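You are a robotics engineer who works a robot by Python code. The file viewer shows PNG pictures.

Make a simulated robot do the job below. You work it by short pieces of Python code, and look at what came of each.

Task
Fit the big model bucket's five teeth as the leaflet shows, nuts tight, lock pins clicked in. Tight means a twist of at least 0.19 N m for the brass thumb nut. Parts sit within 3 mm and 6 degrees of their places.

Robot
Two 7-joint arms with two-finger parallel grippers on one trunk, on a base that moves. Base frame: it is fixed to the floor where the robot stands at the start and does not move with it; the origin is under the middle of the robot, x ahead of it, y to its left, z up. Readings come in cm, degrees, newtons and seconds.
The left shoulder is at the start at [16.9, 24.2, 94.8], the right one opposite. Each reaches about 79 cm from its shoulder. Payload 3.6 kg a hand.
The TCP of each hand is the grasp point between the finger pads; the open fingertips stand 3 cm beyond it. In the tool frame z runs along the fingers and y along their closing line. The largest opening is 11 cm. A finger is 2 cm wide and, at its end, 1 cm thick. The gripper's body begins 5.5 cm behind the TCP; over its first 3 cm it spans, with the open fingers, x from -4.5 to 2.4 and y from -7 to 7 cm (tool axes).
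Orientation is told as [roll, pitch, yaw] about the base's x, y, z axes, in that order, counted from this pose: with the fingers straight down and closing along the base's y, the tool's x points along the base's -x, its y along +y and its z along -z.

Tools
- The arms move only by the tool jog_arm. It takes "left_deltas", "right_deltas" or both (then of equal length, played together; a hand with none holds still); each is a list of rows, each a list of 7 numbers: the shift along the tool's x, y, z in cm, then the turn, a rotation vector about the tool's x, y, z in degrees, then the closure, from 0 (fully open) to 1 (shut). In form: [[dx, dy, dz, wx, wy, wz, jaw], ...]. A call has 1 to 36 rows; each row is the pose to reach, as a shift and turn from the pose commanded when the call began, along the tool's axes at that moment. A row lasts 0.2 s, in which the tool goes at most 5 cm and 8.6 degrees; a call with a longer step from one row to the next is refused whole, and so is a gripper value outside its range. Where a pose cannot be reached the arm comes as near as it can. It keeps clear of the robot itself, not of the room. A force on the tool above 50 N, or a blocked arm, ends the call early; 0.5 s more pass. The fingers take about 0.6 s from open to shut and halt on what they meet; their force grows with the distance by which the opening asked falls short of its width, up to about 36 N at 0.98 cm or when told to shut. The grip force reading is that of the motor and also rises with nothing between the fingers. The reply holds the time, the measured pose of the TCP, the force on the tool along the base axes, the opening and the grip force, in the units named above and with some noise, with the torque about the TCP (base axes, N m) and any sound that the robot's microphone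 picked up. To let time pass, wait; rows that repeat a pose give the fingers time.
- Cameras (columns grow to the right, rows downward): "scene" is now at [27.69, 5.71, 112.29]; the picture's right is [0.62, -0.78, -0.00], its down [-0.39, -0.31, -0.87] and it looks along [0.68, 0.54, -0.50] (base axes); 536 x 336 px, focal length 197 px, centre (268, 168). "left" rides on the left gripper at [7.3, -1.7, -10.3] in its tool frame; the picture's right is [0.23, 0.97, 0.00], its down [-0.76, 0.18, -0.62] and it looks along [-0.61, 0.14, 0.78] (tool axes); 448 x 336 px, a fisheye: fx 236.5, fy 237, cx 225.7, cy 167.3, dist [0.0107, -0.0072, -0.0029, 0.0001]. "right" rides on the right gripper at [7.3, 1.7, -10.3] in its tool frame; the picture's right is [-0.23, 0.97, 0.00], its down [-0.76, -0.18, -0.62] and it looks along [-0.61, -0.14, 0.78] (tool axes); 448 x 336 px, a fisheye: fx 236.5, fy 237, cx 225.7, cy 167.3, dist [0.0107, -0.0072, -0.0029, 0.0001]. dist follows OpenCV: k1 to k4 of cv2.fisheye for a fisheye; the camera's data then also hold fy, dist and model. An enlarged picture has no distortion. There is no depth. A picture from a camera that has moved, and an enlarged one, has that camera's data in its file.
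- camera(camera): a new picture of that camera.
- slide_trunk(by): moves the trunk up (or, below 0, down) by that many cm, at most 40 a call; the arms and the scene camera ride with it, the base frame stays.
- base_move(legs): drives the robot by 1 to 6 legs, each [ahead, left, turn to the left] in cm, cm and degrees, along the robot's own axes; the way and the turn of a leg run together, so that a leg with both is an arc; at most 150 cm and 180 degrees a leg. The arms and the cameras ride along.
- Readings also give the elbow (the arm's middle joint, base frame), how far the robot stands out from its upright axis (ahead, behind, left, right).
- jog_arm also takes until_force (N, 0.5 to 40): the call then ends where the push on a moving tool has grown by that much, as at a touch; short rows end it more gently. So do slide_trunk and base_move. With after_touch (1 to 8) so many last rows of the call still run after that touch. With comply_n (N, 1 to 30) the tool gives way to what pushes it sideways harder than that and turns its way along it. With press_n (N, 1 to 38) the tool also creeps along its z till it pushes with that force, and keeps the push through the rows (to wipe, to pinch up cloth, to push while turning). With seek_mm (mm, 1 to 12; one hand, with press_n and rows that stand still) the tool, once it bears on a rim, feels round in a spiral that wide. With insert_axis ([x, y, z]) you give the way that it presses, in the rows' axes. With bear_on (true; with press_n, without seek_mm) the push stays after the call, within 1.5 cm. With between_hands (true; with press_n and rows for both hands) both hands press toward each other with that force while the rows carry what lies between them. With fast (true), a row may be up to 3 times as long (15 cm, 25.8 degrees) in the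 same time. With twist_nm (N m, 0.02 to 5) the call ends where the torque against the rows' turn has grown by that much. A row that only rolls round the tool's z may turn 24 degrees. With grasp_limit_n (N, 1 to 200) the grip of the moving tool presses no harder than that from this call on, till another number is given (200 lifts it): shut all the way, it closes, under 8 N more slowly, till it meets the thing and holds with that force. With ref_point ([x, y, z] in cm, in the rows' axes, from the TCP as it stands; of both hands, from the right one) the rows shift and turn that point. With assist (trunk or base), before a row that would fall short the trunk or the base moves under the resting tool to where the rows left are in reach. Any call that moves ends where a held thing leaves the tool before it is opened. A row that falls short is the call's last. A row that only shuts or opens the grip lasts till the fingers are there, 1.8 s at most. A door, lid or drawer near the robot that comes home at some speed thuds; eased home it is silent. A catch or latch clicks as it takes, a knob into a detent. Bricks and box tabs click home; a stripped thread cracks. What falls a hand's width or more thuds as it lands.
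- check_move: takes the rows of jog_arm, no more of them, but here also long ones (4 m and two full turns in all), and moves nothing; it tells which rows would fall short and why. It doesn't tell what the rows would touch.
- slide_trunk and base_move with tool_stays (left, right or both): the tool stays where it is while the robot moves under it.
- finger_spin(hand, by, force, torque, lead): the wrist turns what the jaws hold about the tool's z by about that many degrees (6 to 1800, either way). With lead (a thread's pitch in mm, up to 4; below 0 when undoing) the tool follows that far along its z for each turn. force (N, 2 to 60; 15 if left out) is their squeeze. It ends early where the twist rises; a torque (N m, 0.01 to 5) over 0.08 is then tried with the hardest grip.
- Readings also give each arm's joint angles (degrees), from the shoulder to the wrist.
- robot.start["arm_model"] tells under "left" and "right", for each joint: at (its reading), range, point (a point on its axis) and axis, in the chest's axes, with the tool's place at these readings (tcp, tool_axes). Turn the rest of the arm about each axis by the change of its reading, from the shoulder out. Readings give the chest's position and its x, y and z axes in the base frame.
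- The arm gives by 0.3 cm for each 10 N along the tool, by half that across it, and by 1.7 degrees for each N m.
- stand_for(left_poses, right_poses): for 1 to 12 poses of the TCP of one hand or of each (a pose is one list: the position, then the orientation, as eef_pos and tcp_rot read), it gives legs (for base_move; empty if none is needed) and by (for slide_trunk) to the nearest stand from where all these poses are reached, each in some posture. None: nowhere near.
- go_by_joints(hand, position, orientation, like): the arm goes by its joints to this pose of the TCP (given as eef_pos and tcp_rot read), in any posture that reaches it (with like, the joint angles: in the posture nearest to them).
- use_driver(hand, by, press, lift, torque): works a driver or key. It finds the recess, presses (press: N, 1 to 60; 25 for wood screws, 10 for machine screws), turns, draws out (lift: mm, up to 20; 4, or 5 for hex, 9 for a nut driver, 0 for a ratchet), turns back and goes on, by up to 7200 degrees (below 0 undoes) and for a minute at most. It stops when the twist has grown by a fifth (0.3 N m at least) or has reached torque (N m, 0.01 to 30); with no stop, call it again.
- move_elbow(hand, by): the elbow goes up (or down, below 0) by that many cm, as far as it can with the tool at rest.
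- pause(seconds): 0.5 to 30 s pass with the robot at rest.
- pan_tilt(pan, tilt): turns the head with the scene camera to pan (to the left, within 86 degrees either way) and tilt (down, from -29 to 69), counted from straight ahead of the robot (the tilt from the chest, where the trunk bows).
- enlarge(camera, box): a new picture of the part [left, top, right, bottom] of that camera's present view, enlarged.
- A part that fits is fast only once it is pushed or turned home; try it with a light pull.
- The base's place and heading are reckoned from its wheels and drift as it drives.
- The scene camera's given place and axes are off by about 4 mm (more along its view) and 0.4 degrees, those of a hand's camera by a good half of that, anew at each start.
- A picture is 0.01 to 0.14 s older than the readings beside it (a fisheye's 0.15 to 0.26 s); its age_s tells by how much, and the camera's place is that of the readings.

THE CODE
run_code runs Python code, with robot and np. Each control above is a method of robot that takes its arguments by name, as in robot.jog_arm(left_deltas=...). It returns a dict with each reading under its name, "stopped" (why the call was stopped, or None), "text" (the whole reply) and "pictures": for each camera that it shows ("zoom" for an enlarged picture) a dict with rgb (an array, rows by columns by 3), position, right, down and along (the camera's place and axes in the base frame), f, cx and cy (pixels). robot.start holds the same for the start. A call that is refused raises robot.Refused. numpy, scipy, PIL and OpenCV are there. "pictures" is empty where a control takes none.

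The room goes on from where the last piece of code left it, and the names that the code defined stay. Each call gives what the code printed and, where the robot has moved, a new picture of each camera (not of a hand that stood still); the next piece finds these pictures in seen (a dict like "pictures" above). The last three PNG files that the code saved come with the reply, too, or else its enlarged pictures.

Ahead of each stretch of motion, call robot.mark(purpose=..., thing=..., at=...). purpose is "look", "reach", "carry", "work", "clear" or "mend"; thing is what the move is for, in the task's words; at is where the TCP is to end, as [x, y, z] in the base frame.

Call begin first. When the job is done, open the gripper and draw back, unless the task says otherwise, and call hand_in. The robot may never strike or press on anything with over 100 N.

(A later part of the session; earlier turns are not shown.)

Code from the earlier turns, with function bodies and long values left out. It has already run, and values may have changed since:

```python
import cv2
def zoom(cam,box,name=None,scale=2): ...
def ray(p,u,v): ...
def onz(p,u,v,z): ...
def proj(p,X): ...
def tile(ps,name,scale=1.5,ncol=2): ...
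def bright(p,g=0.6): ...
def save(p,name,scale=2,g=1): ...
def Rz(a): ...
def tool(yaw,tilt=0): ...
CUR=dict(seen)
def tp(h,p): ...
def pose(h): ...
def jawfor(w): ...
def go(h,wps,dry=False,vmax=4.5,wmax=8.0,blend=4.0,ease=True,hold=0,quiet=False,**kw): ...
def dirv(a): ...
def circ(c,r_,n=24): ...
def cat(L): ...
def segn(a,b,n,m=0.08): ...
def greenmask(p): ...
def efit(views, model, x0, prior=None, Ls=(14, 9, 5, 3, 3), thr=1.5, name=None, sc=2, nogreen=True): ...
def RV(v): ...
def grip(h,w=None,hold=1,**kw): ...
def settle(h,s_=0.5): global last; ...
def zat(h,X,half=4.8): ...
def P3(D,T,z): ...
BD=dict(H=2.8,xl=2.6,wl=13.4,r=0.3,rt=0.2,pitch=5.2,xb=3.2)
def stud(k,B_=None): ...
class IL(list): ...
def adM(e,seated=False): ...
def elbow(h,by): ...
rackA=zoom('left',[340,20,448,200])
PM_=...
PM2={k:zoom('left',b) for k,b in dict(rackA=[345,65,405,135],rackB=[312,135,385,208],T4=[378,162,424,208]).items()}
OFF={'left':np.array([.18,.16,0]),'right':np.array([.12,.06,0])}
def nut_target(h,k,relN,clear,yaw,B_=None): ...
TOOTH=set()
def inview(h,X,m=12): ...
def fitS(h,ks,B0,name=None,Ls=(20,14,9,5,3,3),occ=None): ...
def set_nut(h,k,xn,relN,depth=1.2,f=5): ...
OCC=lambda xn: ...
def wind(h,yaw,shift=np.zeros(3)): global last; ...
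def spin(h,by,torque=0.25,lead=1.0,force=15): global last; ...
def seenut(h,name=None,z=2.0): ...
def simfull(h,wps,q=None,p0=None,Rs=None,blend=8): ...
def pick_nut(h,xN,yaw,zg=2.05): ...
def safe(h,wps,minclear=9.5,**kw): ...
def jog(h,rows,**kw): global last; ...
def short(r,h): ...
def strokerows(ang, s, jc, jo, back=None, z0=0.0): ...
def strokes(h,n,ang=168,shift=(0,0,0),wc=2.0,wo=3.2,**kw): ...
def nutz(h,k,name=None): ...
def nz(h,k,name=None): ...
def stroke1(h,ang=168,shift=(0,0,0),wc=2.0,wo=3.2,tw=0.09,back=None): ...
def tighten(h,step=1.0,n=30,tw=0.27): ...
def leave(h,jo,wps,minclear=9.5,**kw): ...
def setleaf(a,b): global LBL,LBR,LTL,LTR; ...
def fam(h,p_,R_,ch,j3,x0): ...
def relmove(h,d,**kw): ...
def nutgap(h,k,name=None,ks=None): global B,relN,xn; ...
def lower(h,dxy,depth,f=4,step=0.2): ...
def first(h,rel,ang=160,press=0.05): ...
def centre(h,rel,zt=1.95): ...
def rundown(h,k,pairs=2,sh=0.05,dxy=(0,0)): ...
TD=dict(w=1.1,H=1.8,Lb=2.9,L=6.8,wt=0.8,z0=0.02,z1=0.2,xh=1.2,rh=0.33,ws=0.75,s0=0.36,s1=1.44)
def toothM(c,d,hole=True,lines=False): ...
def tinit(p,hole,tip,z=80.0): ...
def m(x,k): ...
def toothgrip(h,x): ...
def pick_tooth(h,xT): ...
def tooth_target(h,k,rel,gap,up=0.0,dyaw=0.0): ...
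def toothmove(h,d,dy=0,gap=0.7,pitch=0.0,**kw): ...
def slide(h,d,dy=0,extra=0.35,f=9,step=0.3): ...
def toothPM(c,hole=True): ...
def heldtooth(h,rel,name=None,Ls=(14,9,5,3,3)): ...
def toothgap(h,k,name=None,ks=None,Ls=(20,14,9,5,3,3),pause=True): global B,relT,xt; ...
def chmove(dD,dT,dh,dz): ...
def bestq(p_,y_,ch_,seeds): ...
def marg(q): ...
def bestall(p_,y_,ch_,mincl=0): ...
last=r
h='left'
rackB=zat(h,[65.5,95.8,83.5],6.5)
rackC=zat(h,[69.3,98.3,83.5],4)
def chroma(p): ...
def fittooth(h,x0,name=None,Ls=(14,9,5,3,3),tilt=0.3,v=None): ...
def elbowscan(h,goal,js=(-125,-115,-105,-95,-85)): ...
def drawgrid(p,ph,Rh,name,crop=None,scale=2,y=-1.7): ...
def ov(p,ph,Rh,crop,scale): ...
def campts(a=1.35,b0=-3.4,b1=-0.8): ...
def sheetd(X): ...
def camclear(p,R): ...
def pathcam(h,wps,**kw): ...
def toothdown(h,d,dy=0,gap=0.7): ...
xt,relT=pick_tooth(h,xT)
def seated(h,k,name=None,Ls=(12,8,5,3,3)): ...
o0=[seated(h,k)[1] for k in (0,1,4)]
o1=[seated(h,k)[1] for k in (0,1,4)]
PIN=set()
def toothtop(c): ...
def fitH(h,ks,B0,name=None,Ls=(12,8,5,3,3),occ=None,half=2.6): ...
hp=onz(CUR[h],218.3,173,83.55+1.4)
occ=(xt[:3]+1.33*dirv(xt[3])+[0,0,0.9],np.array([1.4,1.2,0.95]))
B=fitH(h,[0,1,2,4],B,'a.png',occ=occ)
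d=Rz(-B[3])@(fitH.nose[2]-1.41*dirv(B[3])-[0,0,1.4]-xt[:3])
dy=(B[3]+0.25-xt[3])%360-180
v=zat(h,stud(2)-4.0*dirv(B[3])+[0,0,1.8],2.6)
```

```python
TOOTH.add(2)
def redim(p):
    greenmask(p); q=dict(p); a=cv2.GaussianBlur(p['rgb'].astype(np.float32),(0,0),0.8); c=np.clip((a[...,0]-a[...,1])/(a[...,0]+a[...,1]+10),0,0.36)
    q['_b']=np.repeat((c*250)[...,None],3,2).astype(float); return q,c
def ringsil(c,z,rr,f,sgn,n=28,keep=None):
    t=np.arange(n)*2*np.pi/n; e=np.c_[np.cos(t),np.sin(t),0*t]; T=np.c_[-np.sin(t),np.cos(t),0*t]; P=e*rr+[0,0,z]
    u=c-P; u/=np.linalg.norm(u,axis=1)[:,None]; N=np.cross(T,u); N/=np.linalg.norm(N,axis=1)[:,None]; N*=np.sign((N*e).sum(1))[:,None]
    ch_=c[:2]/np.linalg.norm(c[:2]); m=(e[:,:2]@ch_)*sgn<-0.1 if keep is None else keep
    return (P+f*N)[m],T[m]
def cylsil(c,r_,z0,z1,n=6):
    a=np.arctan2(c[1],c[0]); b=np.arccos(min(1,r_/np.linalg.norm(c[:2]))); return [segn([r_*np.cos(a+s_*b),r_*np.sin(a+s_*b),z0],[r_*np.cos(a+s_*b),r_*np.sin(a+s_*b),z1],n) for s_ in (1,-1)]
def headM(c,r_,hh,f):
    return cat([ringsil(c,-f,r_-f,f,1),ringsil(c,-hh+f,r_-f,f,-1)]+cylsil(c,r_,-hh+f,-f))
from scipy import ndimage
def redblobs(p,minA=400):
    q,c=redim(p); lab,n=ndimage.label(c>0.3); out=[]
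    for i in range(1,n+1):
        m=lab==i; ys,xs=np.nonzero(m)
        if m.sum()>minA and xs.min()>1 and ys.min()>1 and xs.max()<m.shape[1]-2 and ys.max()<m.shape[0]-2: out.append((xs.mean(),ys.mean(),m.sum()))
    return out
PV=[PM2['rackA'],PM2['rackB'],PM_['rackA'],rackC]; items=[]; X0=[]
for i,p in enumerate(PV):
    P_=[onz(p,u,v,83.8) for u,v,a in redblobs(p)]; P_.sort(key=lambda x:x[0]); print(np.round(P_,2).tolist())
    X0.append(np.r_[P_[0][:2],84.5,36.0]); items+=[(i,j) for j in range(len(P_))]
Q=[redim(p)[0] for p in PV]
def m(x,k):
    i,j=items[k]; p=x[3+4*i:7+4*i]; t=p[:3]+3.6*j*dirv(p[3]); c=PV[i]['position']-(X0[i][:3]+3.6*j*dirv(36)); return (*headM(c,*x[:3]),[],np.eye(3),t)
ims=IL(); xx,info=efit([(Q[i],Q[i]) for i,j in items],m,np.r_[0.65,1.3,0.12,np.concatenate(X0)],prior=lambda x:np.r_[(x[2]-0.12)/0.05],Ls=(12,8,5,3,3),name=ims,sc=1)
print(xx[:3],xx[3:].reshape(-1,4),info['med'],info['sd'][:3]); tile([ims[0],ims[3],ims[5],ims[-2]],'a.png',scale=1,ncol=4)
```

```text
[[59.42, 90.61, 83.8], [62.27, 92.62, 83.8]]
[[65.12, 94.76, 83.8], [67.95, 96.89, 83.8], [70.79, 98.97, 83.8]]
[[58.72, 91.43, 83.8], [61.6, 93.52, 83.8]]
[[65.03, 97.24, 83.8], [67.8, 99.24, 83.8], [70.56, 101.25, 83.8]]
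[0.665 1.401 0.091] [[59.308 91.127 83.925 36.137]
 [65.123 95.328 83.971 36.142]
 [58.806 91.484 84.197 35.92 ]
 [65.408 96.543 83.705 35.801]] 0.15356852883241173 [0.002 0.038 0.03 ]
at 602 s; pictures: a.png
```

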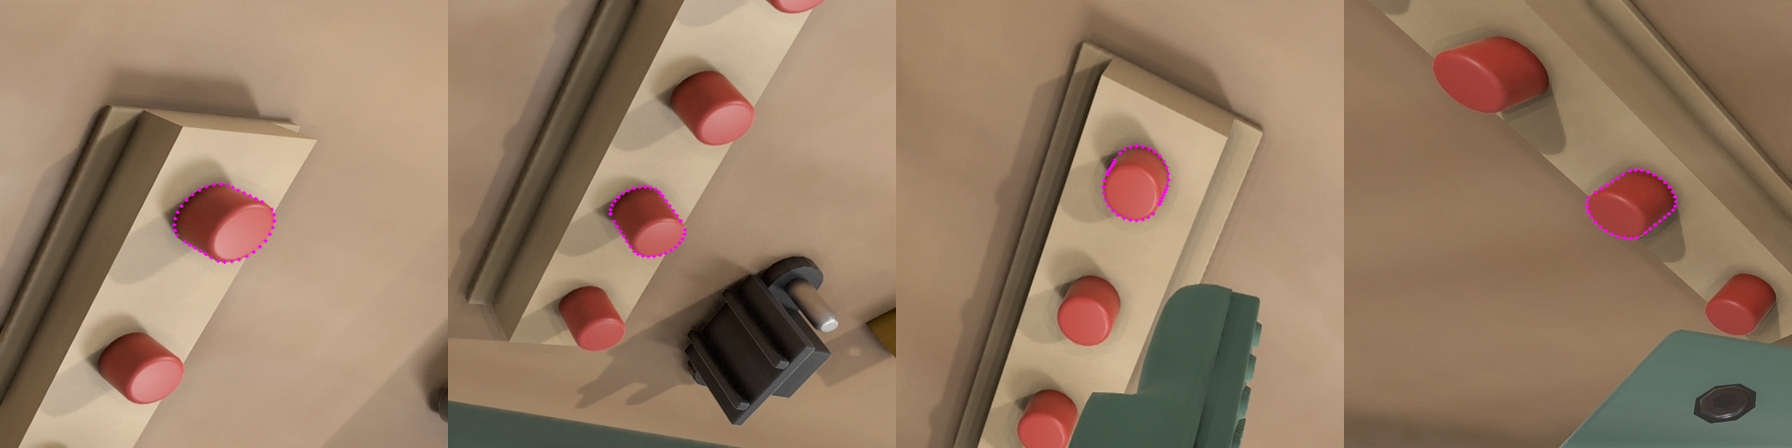

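```python
PD=dict(r=0.66,hh=1.4,f=0.1)
def fitpin(h,x0,name=None,Ls=(14,9,5,3,3),half=2.2,zs=None,v=None):
    v=zat(h,np.array(x0[:3])-[0,0,0.7],half) if v is None else v; q,c=redim(v); M=headM(v['position']-x0[:3],PD['r'],PD['hh'],PD['f'])
    x,info=efit([(q,q)],lambda x,k:(*M,[],RV([x[3],x[4],0]),x[:3]),list(x0)[:3]+[0,0],prior=lambda x:np.r_[x[3:5]/0.5,[(x[2]-x0[2])/zs] if zs else []],name=name,Ls=Ls)
    print('  pin',x,'n',info['n'],'med %.2f'%info['med'],'sd',info['sd'][:3]); return x
PINS=[np.array([59.2,91.2,84.0])+3.6*j*dirv(36.0) for j in range(5)]
pt,Rt=pose(h); j3_=jawfor(3.0); Rg=tool(35.5); ZP=1.9
gp=PINS[0]-Rg@(OFF[h]+[0,0,ZP]); hv=gp+[0,0,3.2]
robot.mark(purpose='reach',thing='red lock pin',at=list(gp.round(1)))
wps=[(pt+[0.3,0.2,4.2],Rt,jawfor(3.4)),(P3(35,32,91.5),Rg,j3_),(hv+[2,-3,1.5],Rg,j3_),(hv,Rg,j3_)]
pathcam(h,wps,blend=2.5)
r=leave(h,jawfor(3.4),wps,blend=2.5,minclear=11)
settle(h); v=zat(h,PINS[0]+[1.4,1,-0.7],4.2); save(v,'a.png',g=0.8); print(redblobs(v))
```

```text
camera to leaflet [ 7.5  6.7  6.6  6.6  6.6  6.6  6.7  7.5  9.5 12.5 16.1 19.8 21.1]
  plan 14 rows, clear [13.1 15.8] q end [  74.  103. -105.  100.  106.  -64.   64.] every row is in reach
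t 606.2 stopped None
  left [59.67, 91.34, 89.26] [0.1, -0.3, 35.9] F [0.4, -0.1, 0.2] M [0.0, 0.01, 0.0] open 3.09 0.0 
   q [75.5, 103.0, -105.2, 100.4, 105.2, -63.9, 65.2] elbow [36.29, 93.21, 125.2] clear [27.9 29.8]
  >> left joints allow a turn about the tool's z of: [240.0, -100.0]
   exact [59.645 91.215 89.264] [ 0.024 -0.339 35.877] err [0.143 0.008 0.164] [ 0.217 -0.261  0.377]
[(np.float64(252.91465040960182), np.float64(166.8832158506382), np.int64(5249)), (np.float64(212.52888583218706), np.float64(318.50045850527283), np.int64(4362))]
at 607 s; pictures: scene, left, a.png
```

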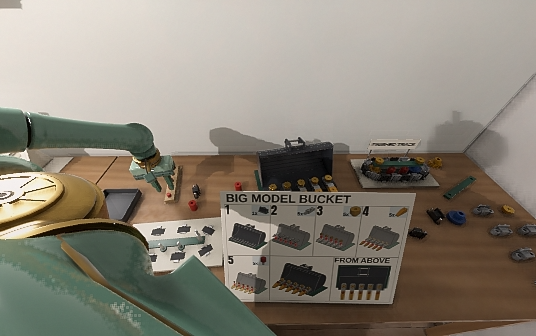

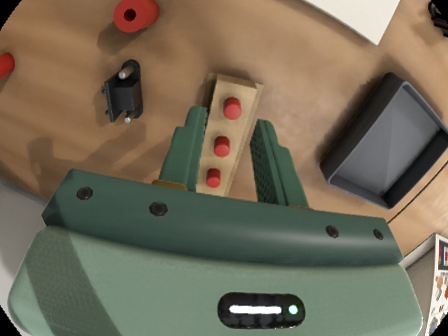

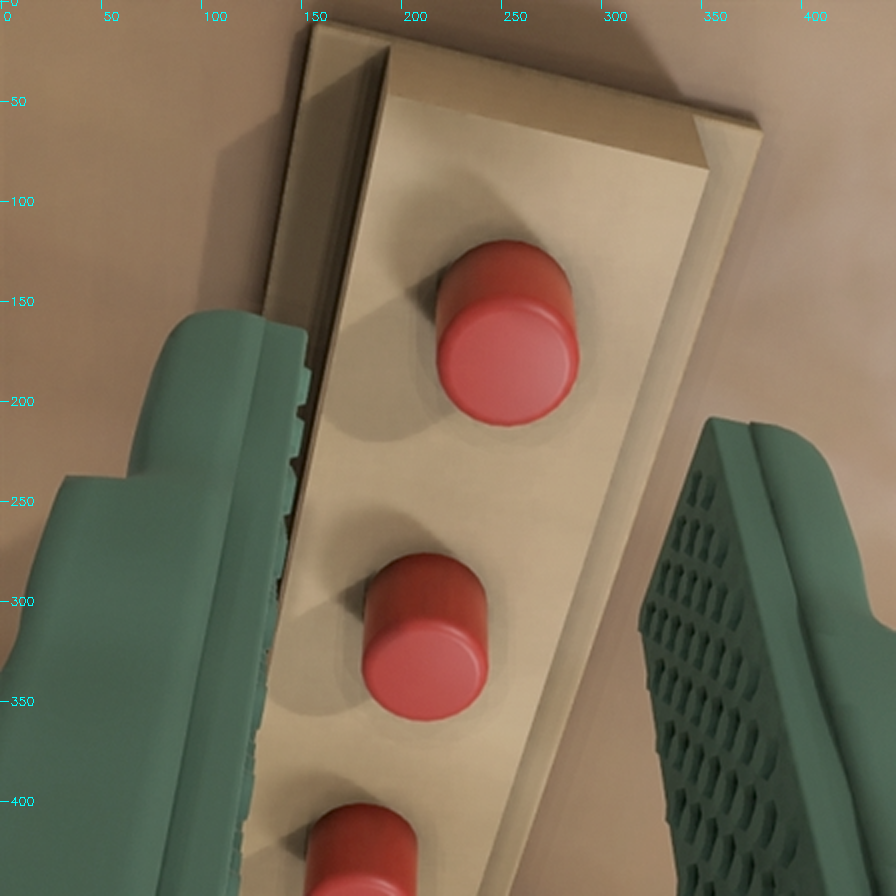

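```python
P_=[]
for uv in ((232,108),(222,147),(213.5,178)):
    x0=onz(CUR[h],*uv,83.3)+[0,0,0.7]; P_.append(fitpin(h,x0,'a.png' if len(P_)==0 else None))
P_=np.array(P_); print(np.linalg.norm(np.diff(P_[:,:2],axis=0),axis=1))
hov=dict(v=zat(h,P_[0,:3]-[0,0,0.7],2.2),x=P_[0].copy(),eef=np.array(last[h+'_eef_pos']),pt=pose(h)[0])
```

```text
pin [59.228 91.453 83.955  0.056 -0.042] n 38 med 0.14 sd [0.017 0.022 0.051]
  pin [62.105 93.545 83.942  0.012 -0.106] n 38 med 0.14 sd [0.025 0.027 0.049]
  pin [64.994 95.644 83.926  0.049 -0.043] n 40 med 0.22 sd [0.032 0.031 0.047]
[3.557 3.571]
at 607 s; pictures: a.png
```

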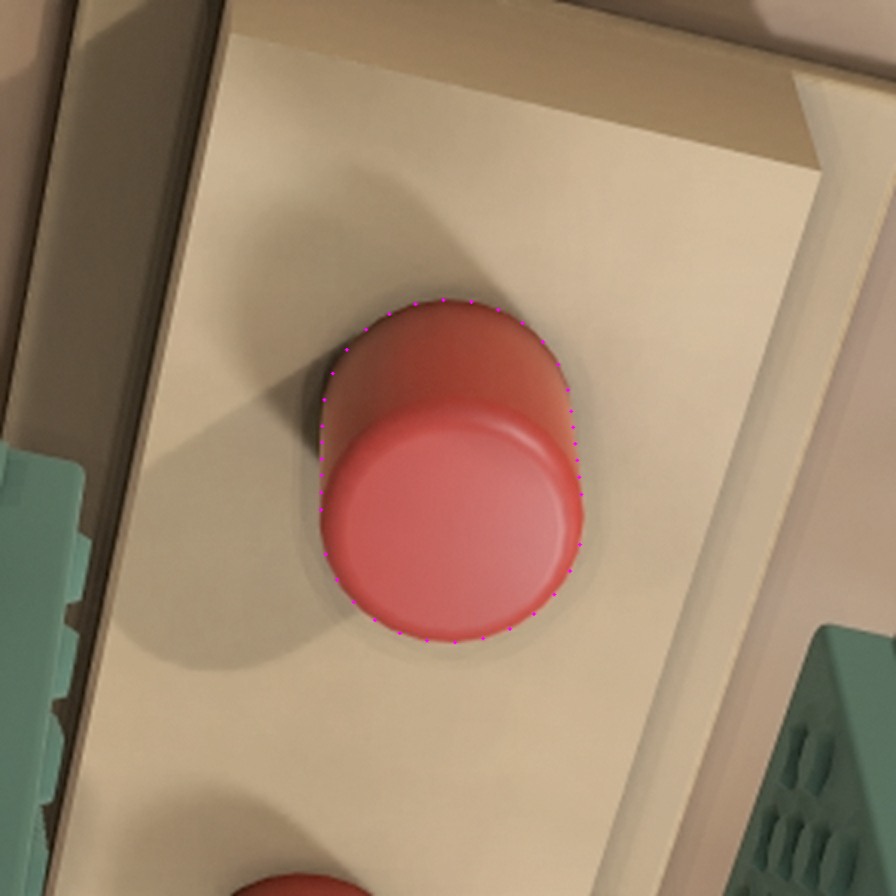

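```python
xP=P_[0,:3]+[0.04,0.03,-0.07]; PINS=[xP+3.59*j*dirv(36.0) for j in range(5)]
gp=xP-Rg@(OFF[h]+[0,0,ZP])
r=go(h,[(gp,Rg)],vmax=1.5); pt,Rt=settle(h)
x=fitpin(h,xP,'a.png'); rel=Rt.T@(x[:3]-pt); print(rel-OFF[h])
print('eef moved',np.array(last[h+'_eef_pos'])-hov['eef'],'cam moved',pt-hov['pt'],'pin rel moved',(x[:3]-pt)-(hov['x'][:3]-hov['pt']))
```

```text
t 608.1 stopped None
  left [59.46, 91.63, 85.81] [-0.1, 0.0, 35.4] F [-0.4, 0.7, -0.2] M [0.02, 0.03, -0.01] open 3.09 0.2 
   q [73.1, 98.9, -109.4, 96.0, 104.0, -55.8, 61.5] elbow [37.97, 92.72, 123.94] clear [27.7 30.2]
  >> left joints allow a turn about the tool's z of: [230.0, -110.0]
   exact [59.455 91.372 85.807] [-0.171 -0.173 35.336] err [-0.115 -0.118  0.022] [-0.039 -0.24  -0.164]
  pin [59.23  91.482 83.869  0.085  0.072] n 38 med 0.34 sd [0.017 0.02  0.04 ]
[ 0.017 -0.026  2.05 ]
eef moved [-0.16  0.4  -3.35] cam moved [-0.157  0.294 -3.302] pin rel moved [ 0.159 -0.265  3.216]
at 609 s; pictures: scene, left, a.png
```

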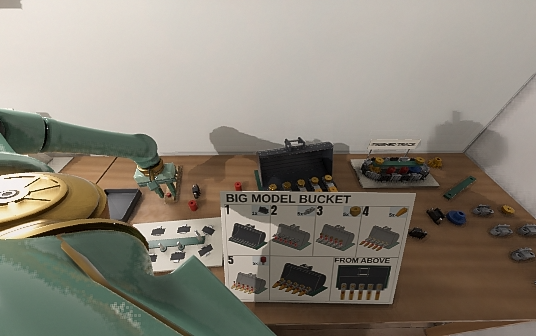

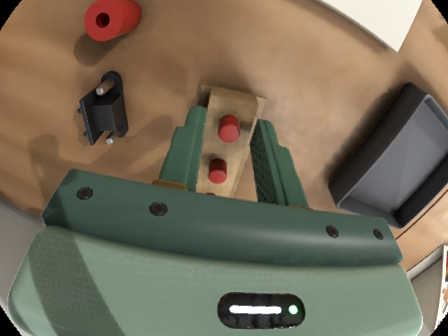

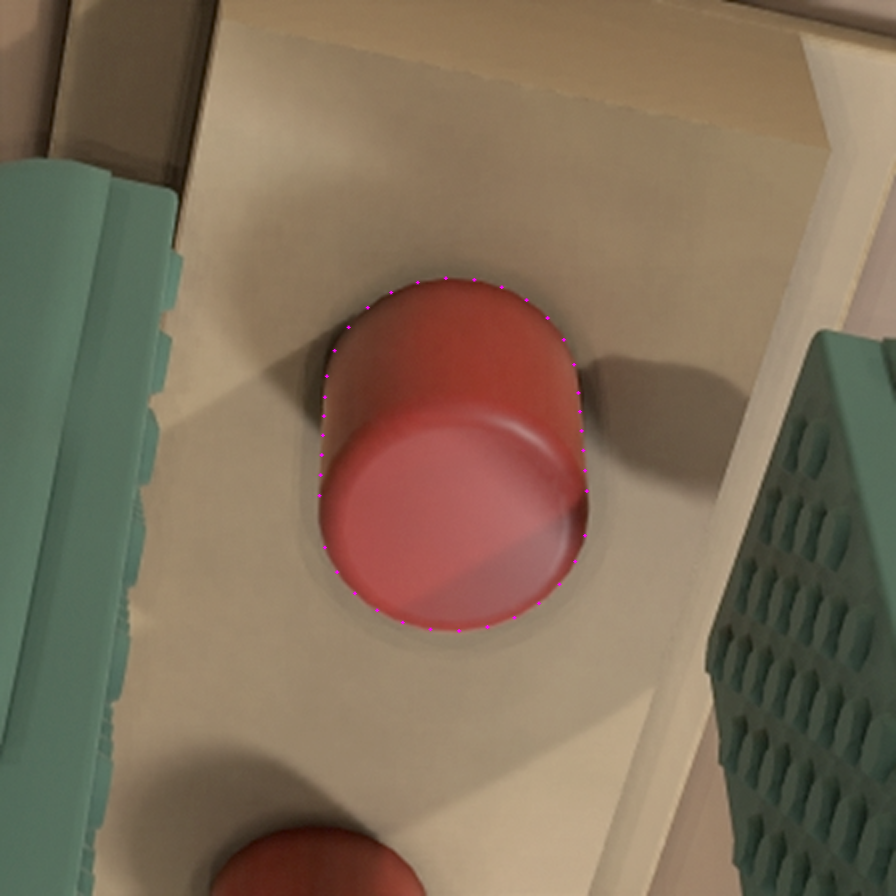

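```python
r=grip(h,hold=2); assert 1.0<r[h+'_opening']<1.5
pt,Rt=pose(h)
robot.mark(purpose='carry',thing='red lock pin',at=list((stud(0)-4.6*dirv(B[3])+[0,0,5.2]).round(1)))
r=go(h,[(pt+[0,0,4.0],Rt)],vmax=1.5,until_force=10)
pt,Rt=settle(h); v=zat(h,pt+Rt@(OFF[h]+[0,0,3.6]),2.4); save(v,'a.png',g=0.8); pinA=v
```

```text
t 609.3 stopped None
  left [59.57, 91.75, 85.84] [0.0, -0.1, 35.3] F [-0.6, 0.0, -0.5] M [-0.02, 0.0, -0.01] open 1.15 36.2 
   q [73.0, 98.8, -109.3, 96.0, 104.0, -55.9, 61.6] elbow [37.97, 92.72, 123.94] clear [27.7 30.2]
  >> left joints allow a turn about the tool's z of: [230.0, -110.0]
   exact [59.543 91.52  85.891] [-0.011 -0.166 35.28 ]
t 611.3 stopped None
  left [59.53, 91.78, 89.55] [0.0, -0.2, 35.3] F [-1.0, 0.4, -0.3] M [-0.01, 0.04, -0.01] open 1.14 36.1 
   q [73.8, 103.5, -103.2, 100.2, 106.4, -64.2, 63.7] elbow [35.88, 93.15, 125.08] clear [27.9 30.2]
  >> left joints allow a turn about the tool's z of: [230.0, -110.0]
   exact [59.485 91.534 89.719] [-0.089 -0.17  35.344] err [-0.058  0.015 -0.172] [-0.061 -0.048  0.063]
at 612 s; pictures: scene, left, a.png
```

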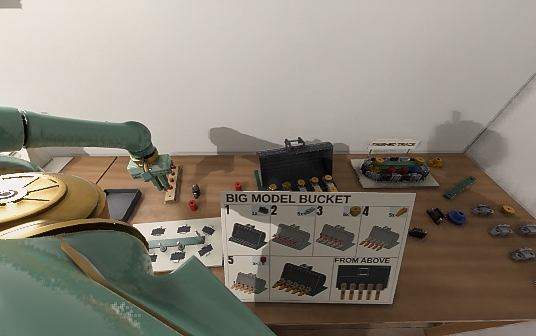

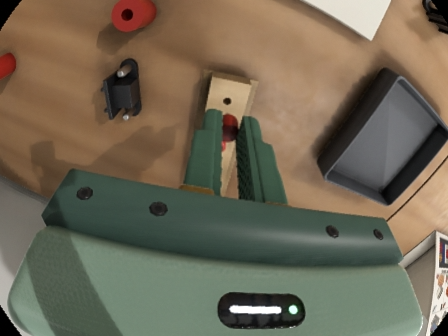

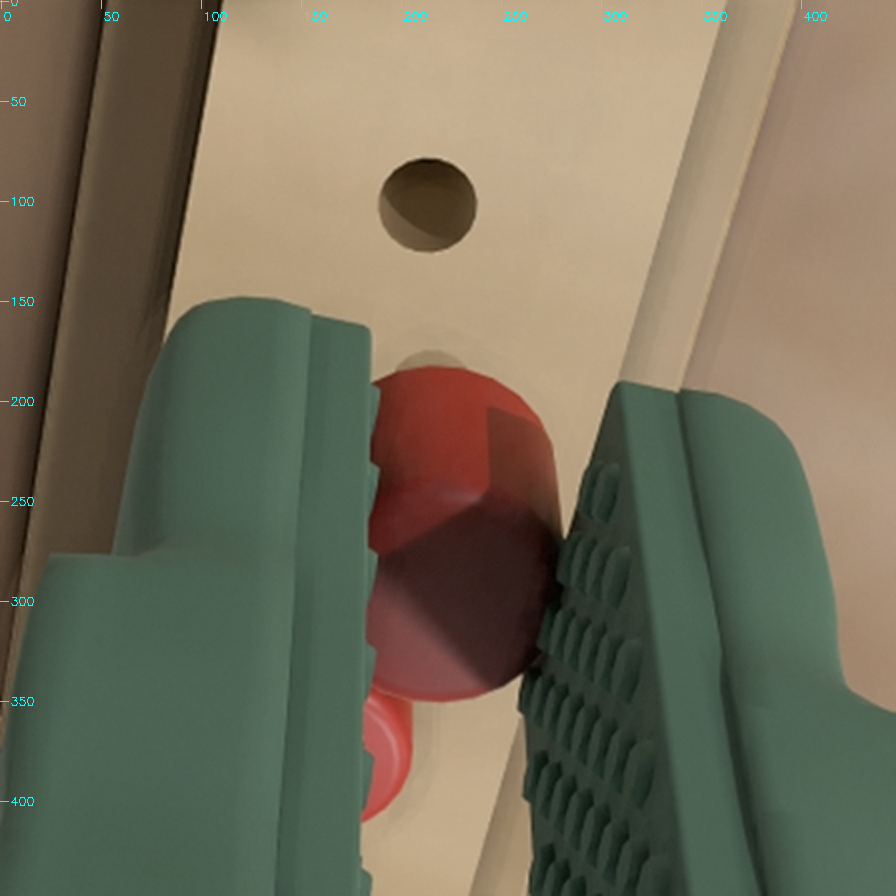

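```python
def heldpin(h,rel,name=None,zs=0.05,Ls=(10,6,4,3,3),v=None):
    pt,Rt=tp(h,CUR[h]); x0=pt+Rt@rel; v=zat(h,x0-[0,0,1.0],1.9) if v is None else v; q,c=redim(v); M=headM(Rt.T@(v['position']-x0)*[1,-1,-1],PD['r'],PD['hh'],PD['f']); F=np.diag([1,-1,-1.])
    x,info=efit([(q,q)],lambda x,k:(*M,[],Rt@RV([0,x[3],0])@F,pt+Rt@x[:3]),list(rel)+[0],prior=lambda x:np.r_[x[3]/1.0,(x[2]-rel[2])/zs,(x[1]-OFF[h][1]+0.01)/0.02],name=name,Ls=Ls,thr=4)
    print('  pin in hand',x,'n',info['n'],'med %.2f'%info['med'],'sd',info['sd']); return x[:3],x[3]
relP,tl=heldpin(h,np.array([0.25,0.16,2.07]),'a.png')
tipuv=(215.5,175.5); o,dv=ray(pinA,*tipuv); pt,Rt=tp(h,CUR[h]); o=Rt.T@(o-pt); dv=Rt.T@dv
for L_ in (0.9,1.1,1.3): X=o+dv*(relP[2]+1.4+L_-o[2])/dv[2]; print(L_,X,np.linalg.norm(X[:2]-relP[:2]))
a=onz(pinA,189,102,82.47); b=onz(pinA,238.5,102,82.47); c_=onz(pinA,213.7,102.3,82.47); print('rack hole dia',np.linalg.norm(a-b),Rt.T@(c_-pt))
def pin_target(h,hole,relP,clear,yaw):
    Rn=tool(yaw); return hole+[0,0,clear+1.1+1.4]-Rn@relP,Rn
t1=pin_target(h,stud(0)-4.6*dirv(B[3])+[0,0,1.8],relP,1.3,35.4)
wps=[(P3(37,48,92),t1[1]),(P3(34,25,92),t1[1]),(t1[0]+[0,0,0.6],t1[1]),t1]; pathcam(h,wps,blend=5); go(h,wps,dry=True,blend=5); print(t1[0])
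```

```text
pin in hand [0.242 0.101 2.112 0.193] n 18 med 0.39 sd [0.027 0.008 0.04  0.72 ]
0.9 [0.513 0.021 4.412] 0.2821557987827145
1.1 [0.42  0.044 4.612] 0.18708243472572045
1.3 [0.328 0.068 4.812] 0.09224347207865895
rack hole dia 0.6552946442936122 [0.226 0.084 7.227]
  camera to leaflet [19.2 15.5 12.2  9.4  7.3  6.5  6.1  5.9  5.9  6.3  6.7  7.1  7.5  8.   8.3]
  plan: rows 15 min clear [11.  15.4] min margin 32 q end [ 82.   9. -90.  41. 111. -93. 110.]
   every row is in reach
[83.414 37.806 91.368]
at 612 s; pictures: scene, a.png
```

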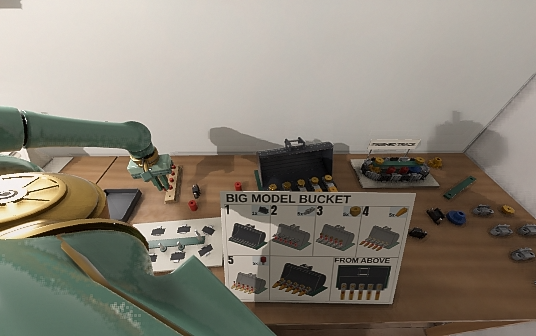

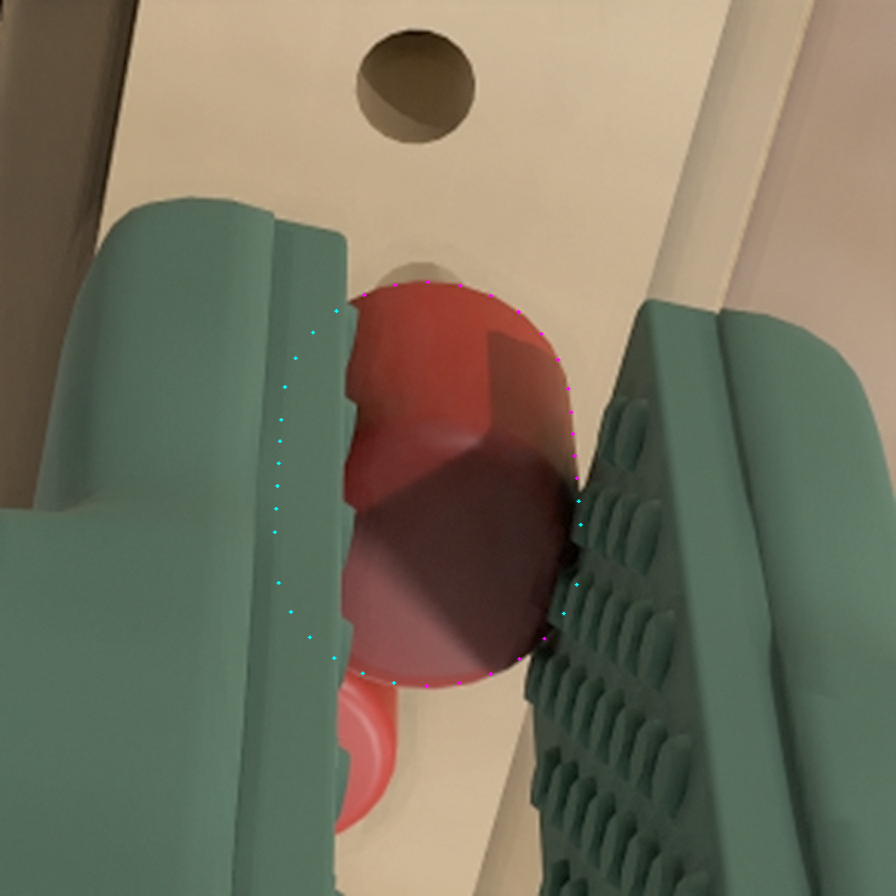

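```python
relP=np.array([0.24,0.09,2.11]); OFFP=np.array([0.25,0.10,0])
r=safe(h,wps,blend=5,minclear=10.5)
print(last[h+'_joint angles'])
```

```text
plan 15 rows, clear [11.  15.4] q end [ 82.   9. -90.  41. 111. -93. 110.] every row is in reach
t 615.2 stopped None
  left [83.5, 38.0, 91.51] [-0.3, 0.1, 35.3] F [0.5, 0.1, -0.3] M [0.03, 0.0, 0.01] open 1.14 35.8 
   q [82.2, 9.6, -90.3, 41.8, 110.9, -93.2, 110.6] elbow [62.5, 56.75, 116.73] clear [11.3 17.9]
  >> left joints allow a turn about the tool's z of: [280.0, -60.0]
   exact [83.48  37.93  91.722] [-0.236  0.085 35.383] err [0.065 0.123 0.354] [-0.241 -0.068 -0.017]
[82.2, 9.6, -90.3, 41.8, 110.9, -93.2, 110.6]
at 615 s; pictures: scene, left
```

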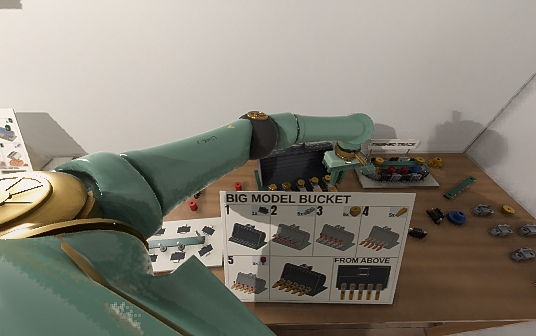

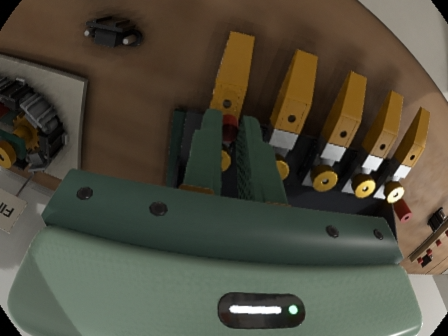

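```python
r=elbow(h,2.5); pt,Rt=settle(h)
def pinocc(h):
    pt,Rt=tp(h,CUR[h]); return (pt+Rt@(relP+[0,0,1.1]),np.array([0.72,0.72,1.15]))
def holegap(h,k,uv=None,name=None,ks=None,Ls=(12,8,5,3,3)):
    global B
    pt,Rt=tp(h,CUR[h])
    if uv is not None:
        hp=onz(CUR[h],*uv,B[2]+1.77); B=B+np.r_[(hp-(stud(k)-4.6*dirv(B[3])))[:2],0,0]
    B=fitH(h,ks or [kk for kk in range(5) if abs(kk-k)<=2],B,name,Ls=Ls,occ=pinocc(h)); tip=pt+Rt@(relP+[0,0,2.4])
    d=fitH.hole[k]-tip; print('  hole from tip',d,'bucket axes',Rz(-B[3])@d,'offs',fitH.offs[k]); return d
d=holegap(h,0,(227.5,103),'a.png')
v=zat(h,pt+Rt@(relP+[0,0,2.5]),1.9); save(v,'b.png',g=0.6)
```

```text
t 616.1 stopped None
  left [83.73, 37.99, 91.67] [-0.3, 0.1, 35.3] F [0.8, -0.4, 0.1] M [0.03, 0.0, 0.04] open 1.14 36.2 
   q [88.0, 8.3, -108.0, 40.8, 124.2, -84.9, 106.5] elbow [62.6, 56.19, 119.21] clear [13.3 18. ]
   exact [83.567 37.929 91.78 ] [-0.308  0.008 35.289]
  stations [0, 1, 2] [80.732 48.968 83.558 35.348 -0.049 -0.07 ] n 166 med 0.52 sd [0.019 0.033 0.034 0.141]
  hole from tip [-0.314 -0.146 -1.839] bucket axes [-0.34   0.062 -1.839] offs [-0.01 -0.01  0.01  0.02 -0.    0.2 ]
at 617 s; pictures: scene, a.png, b.png
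```

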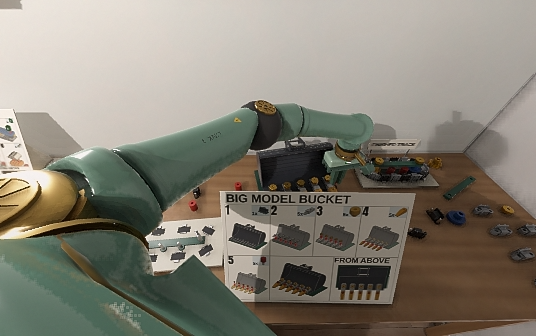

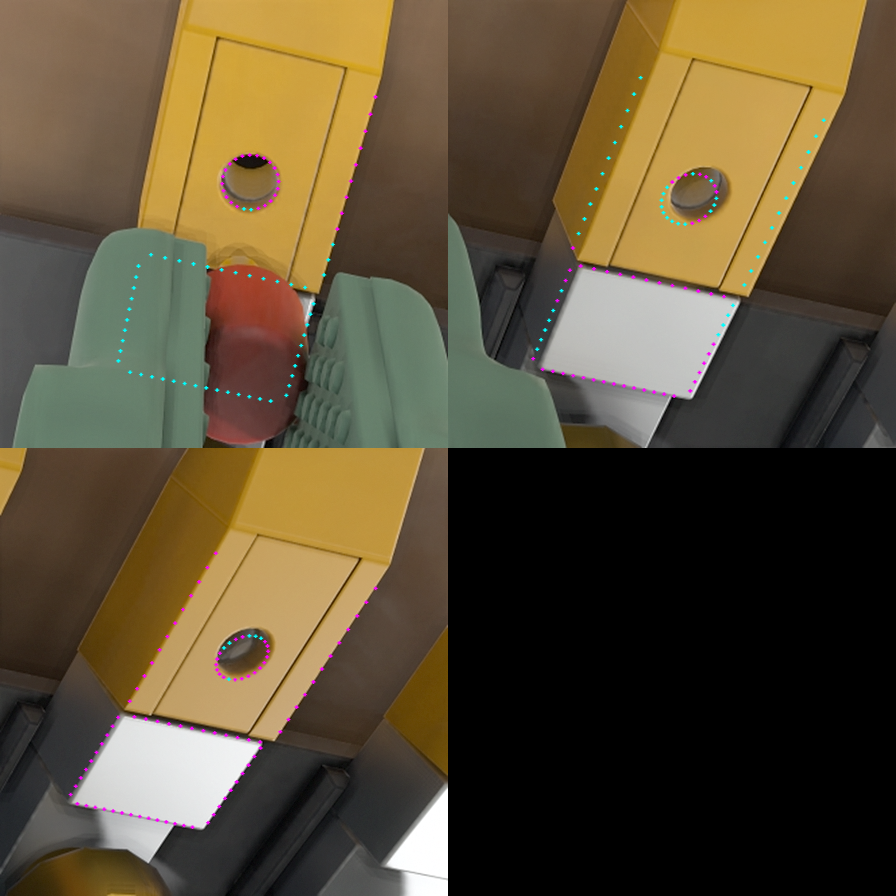

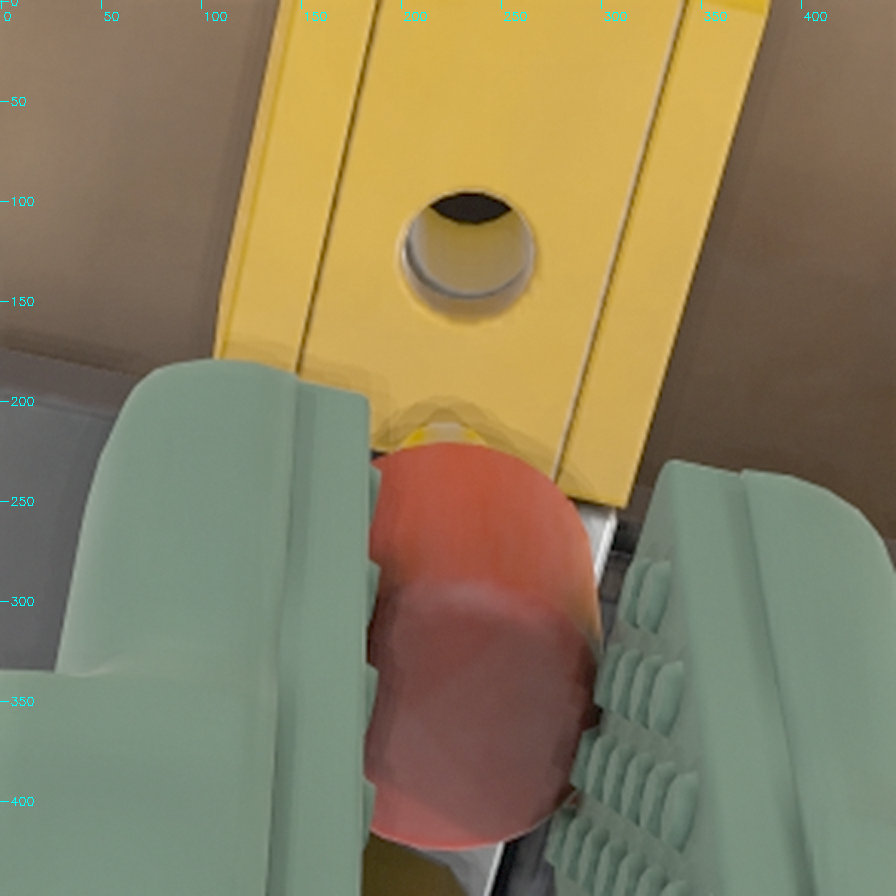

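```python
d=holegap(h,0,None,'a.png',Ls=(25,18,12,8,5,3,3),ks=[0,1,2,3]); print(fitH.offs)
x,o=seated(h,0,'b.png'); Ro=RV([x[4],x[5],0])@Rz(x[3]); pt,Rt=tp(h,CUR[h]); print(Rz(-B[3])@(x[:3]+Ro@np.array([1.15,0,1.8])-(pt+Rt@(relP+[0,0,2.4]))))
```

```text
stations [0, 1, 2, 3] [80.722 49.016 83.565 35.312  0.146 -0.275] n 300 med 0.32 sd [0.013 0.026 0.026 0.106]
  hole from tip [-0.305 -0.146 -1.863] bucket axes [-0.333  0.058 -1.863] offs [-0.   -0.03  0.01  0.06 -0.    0.2 ]
{0: array([-0.  , -0.03,  0.01,  0.06, -0.  ,  0.2 ]), 1: array([-0.03,  0.03,  0.01, -0.  ,  0.  ,  0.34]), 2: array([ 0.03, -0.  , -0.01, -0.05,  0.01,  0.54]), 3: array([ 0.01, -0.  , -0.01,  0.  ,  0.  ,  0.68])}
  fit [ 84.007  38.373  83.611 215.33    0.251  -0.77 ] n 116 med 0.35 sd [0.007 0.007 0.056 0.1  ]
   tooth 0 mouth from stud [-3.471 -0.103  0.046] yaw 0.02 tip up -0.77
[-0.355  0.047 -1.783]
at 617 s; pictures: a.png, b.png
```

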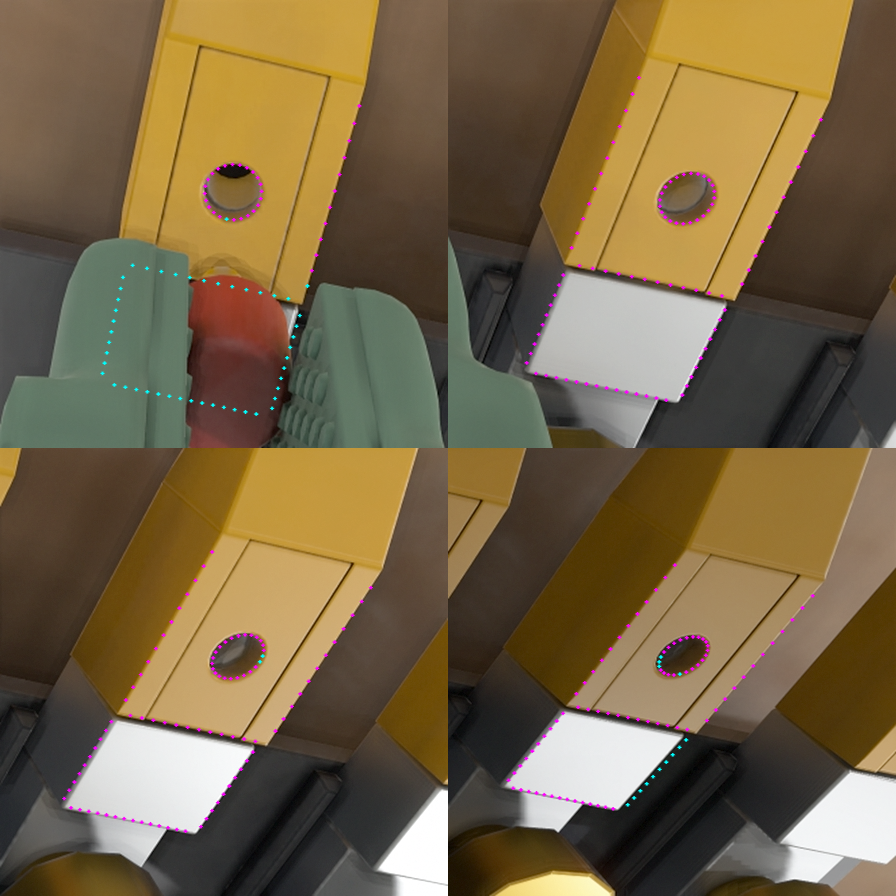

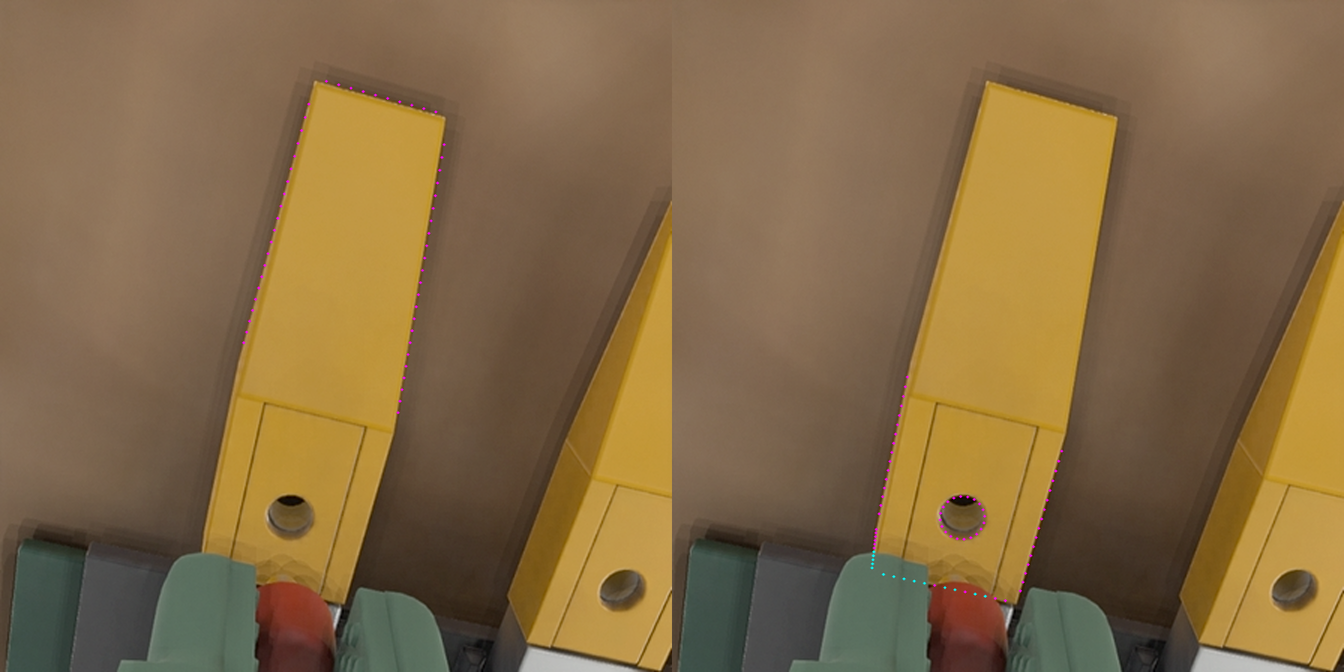

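```python
r=relmove(h,Rz(B[3])@np.array([-0.32,0.06,-1.22]),vmax=0.8); pt,Rt=settle(h)
d=holegap(h,0,None,'a.png',Ls=(25,18,12,8,5,3,3),ks=[0,1,2,3])
v=zat(h,pt+Rt@(relP+[0,0,2.0]),1.9); save(v,'b.png',g=0.6)
```

```text
t 617.4 stopped None
  left [83.37, 37.89, 90.5] [-0.3, -0.1, 35.4] F [-0.1, 0.6, 5.3] M [0.07, -0.02, 0.01] open 1.14 36.0 
   q [86.8, 8.0, -107.9, 40.6, 123.0, -83.6, 106.4] elbow [62.62, 55.91, 118.6] clear [12.7 17.5]
  >> left joints allow a turn about the tool's z of: [280.0, -70.0]
   exact [83.181 37.8   90.599] [-0.278 -0.131 35.432] err [-0.124 -0.014  0.131] [ 0.067 -0.161  0.093]
  stations [0, 1, 2, 3] [80.661 48.977 83.522 35.376  0.124 -0.291] n 272 med 0.37 sd [0.013 0.028 0.026 0.105]
  hole from tip [ 0.065 -0.01  -0.81 ] bucket axes [ 0.047 -0.046 -0.81 ] offs [ 0.01 -0.04  0.    0.05 -0.    0.02]
at 618 s; pictures: scene, left, a.png, b.png
```

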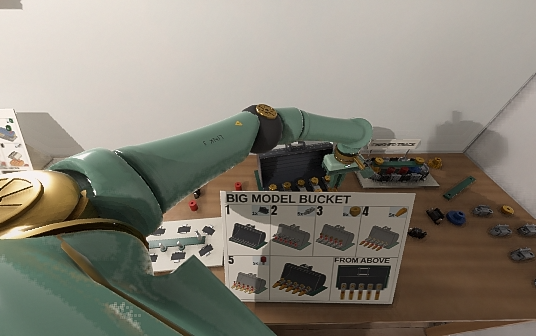

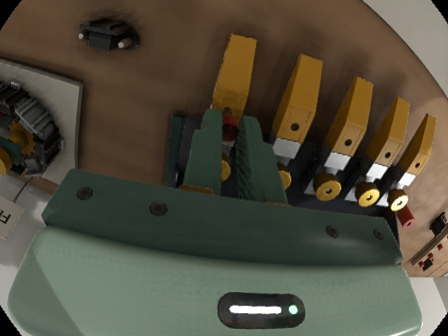

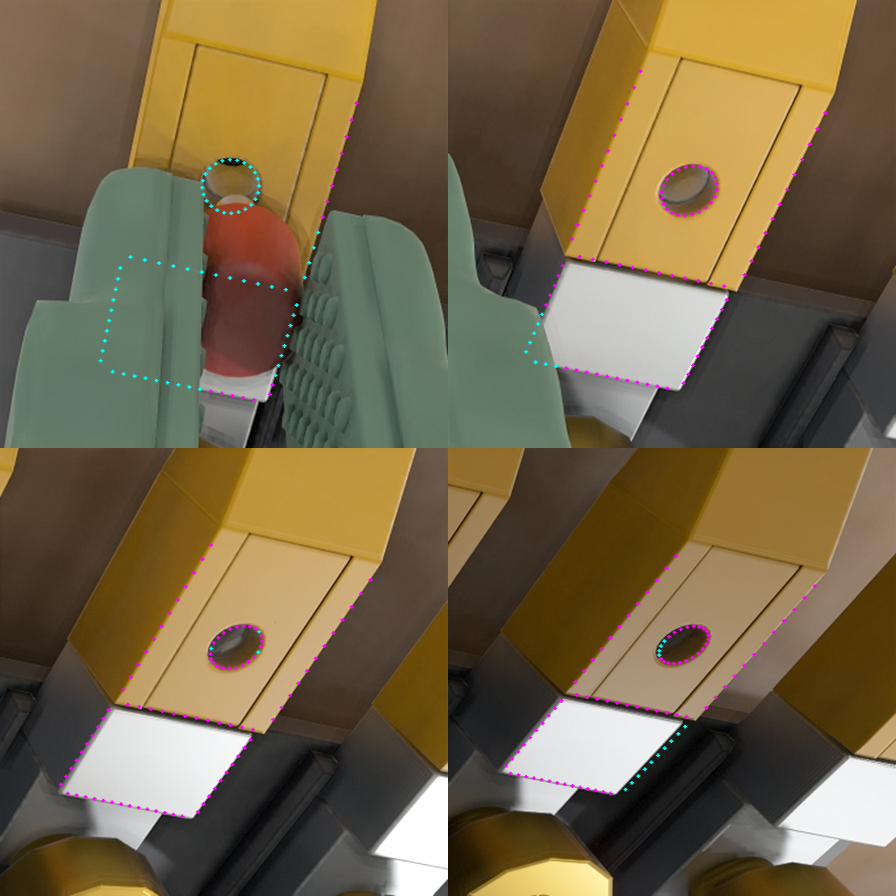

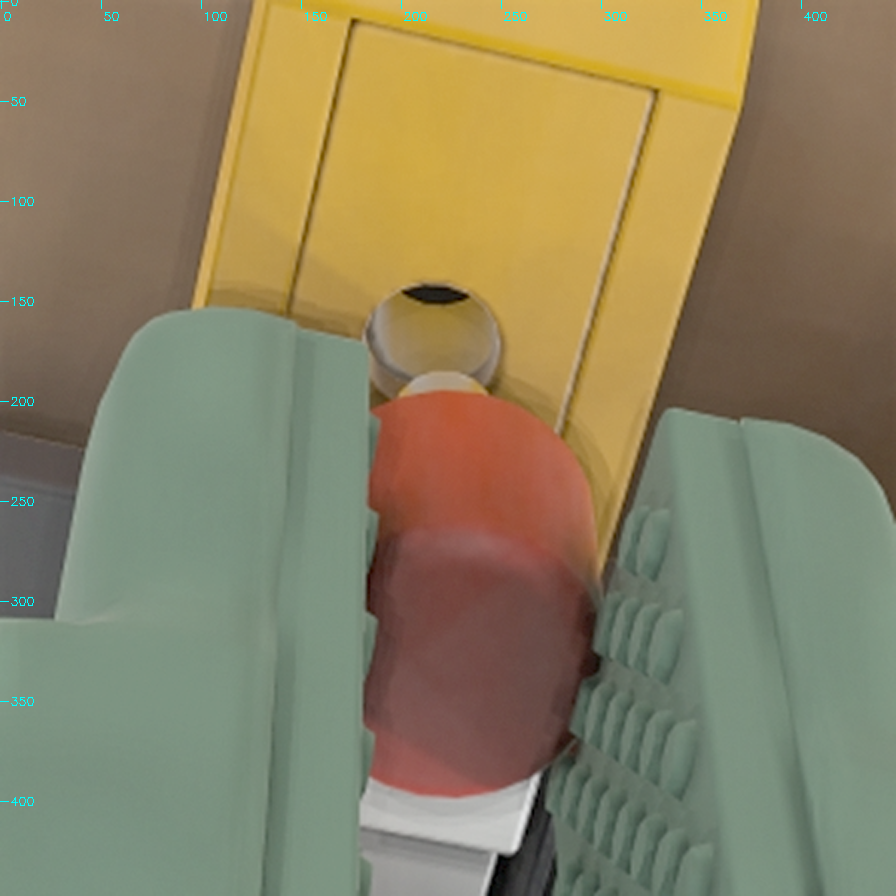

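```python
print(last[h+'_mean force'],last[h+'_wrist_force'],last[h+'_ft_torque']); print(heldpin(h,relP,None))
```

```text
[-1.25, 0.97, 6.08] [-0.8, 2.7, 5.0] [0.08, 0.05, 0.01]
  pin in hand [0.23  0.107 2.131 0.771] n 19 med 0.33 sd [0.028 0.008 0.04  0.723]
(array([0.23 , 0.107, 2.131]), np.float64(0.7710175889080633))
at 618 s; pictures: 1306_zoom.png
```

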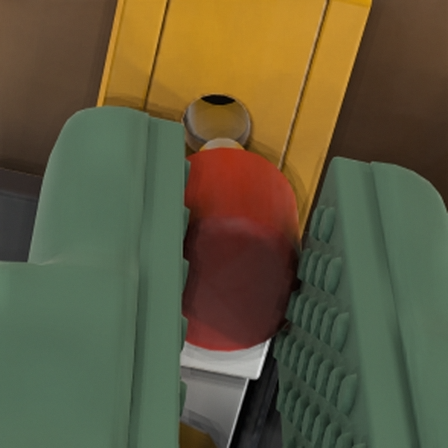

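```python
CUR['scene']=robot.camera(camera='scene')['pictures']['scene']
za=zoom('scene',[312,160,362,195]); save(za,'a.png',scale=2,g=0.7)
zb=zoom('scene',[225,252,275,302]); save(zb,'b.png',scale=2,g=0.8)
pt,Rt=pose(h)
for L_ in (0,1.4,2.4,3.2): print(L_,proj(za,pt+Rt@(relP+[0,0,L_])))
print(proj(za,fitH.hole[0]))
```

```text
0 [267.46  246.388]
1.4 [257.973 271.401]
2.4 [251.364 288.827]
3.2 [246.174 302.512]
[246.639 301.549]
at 618 s; pictures: a.png, b.png
```

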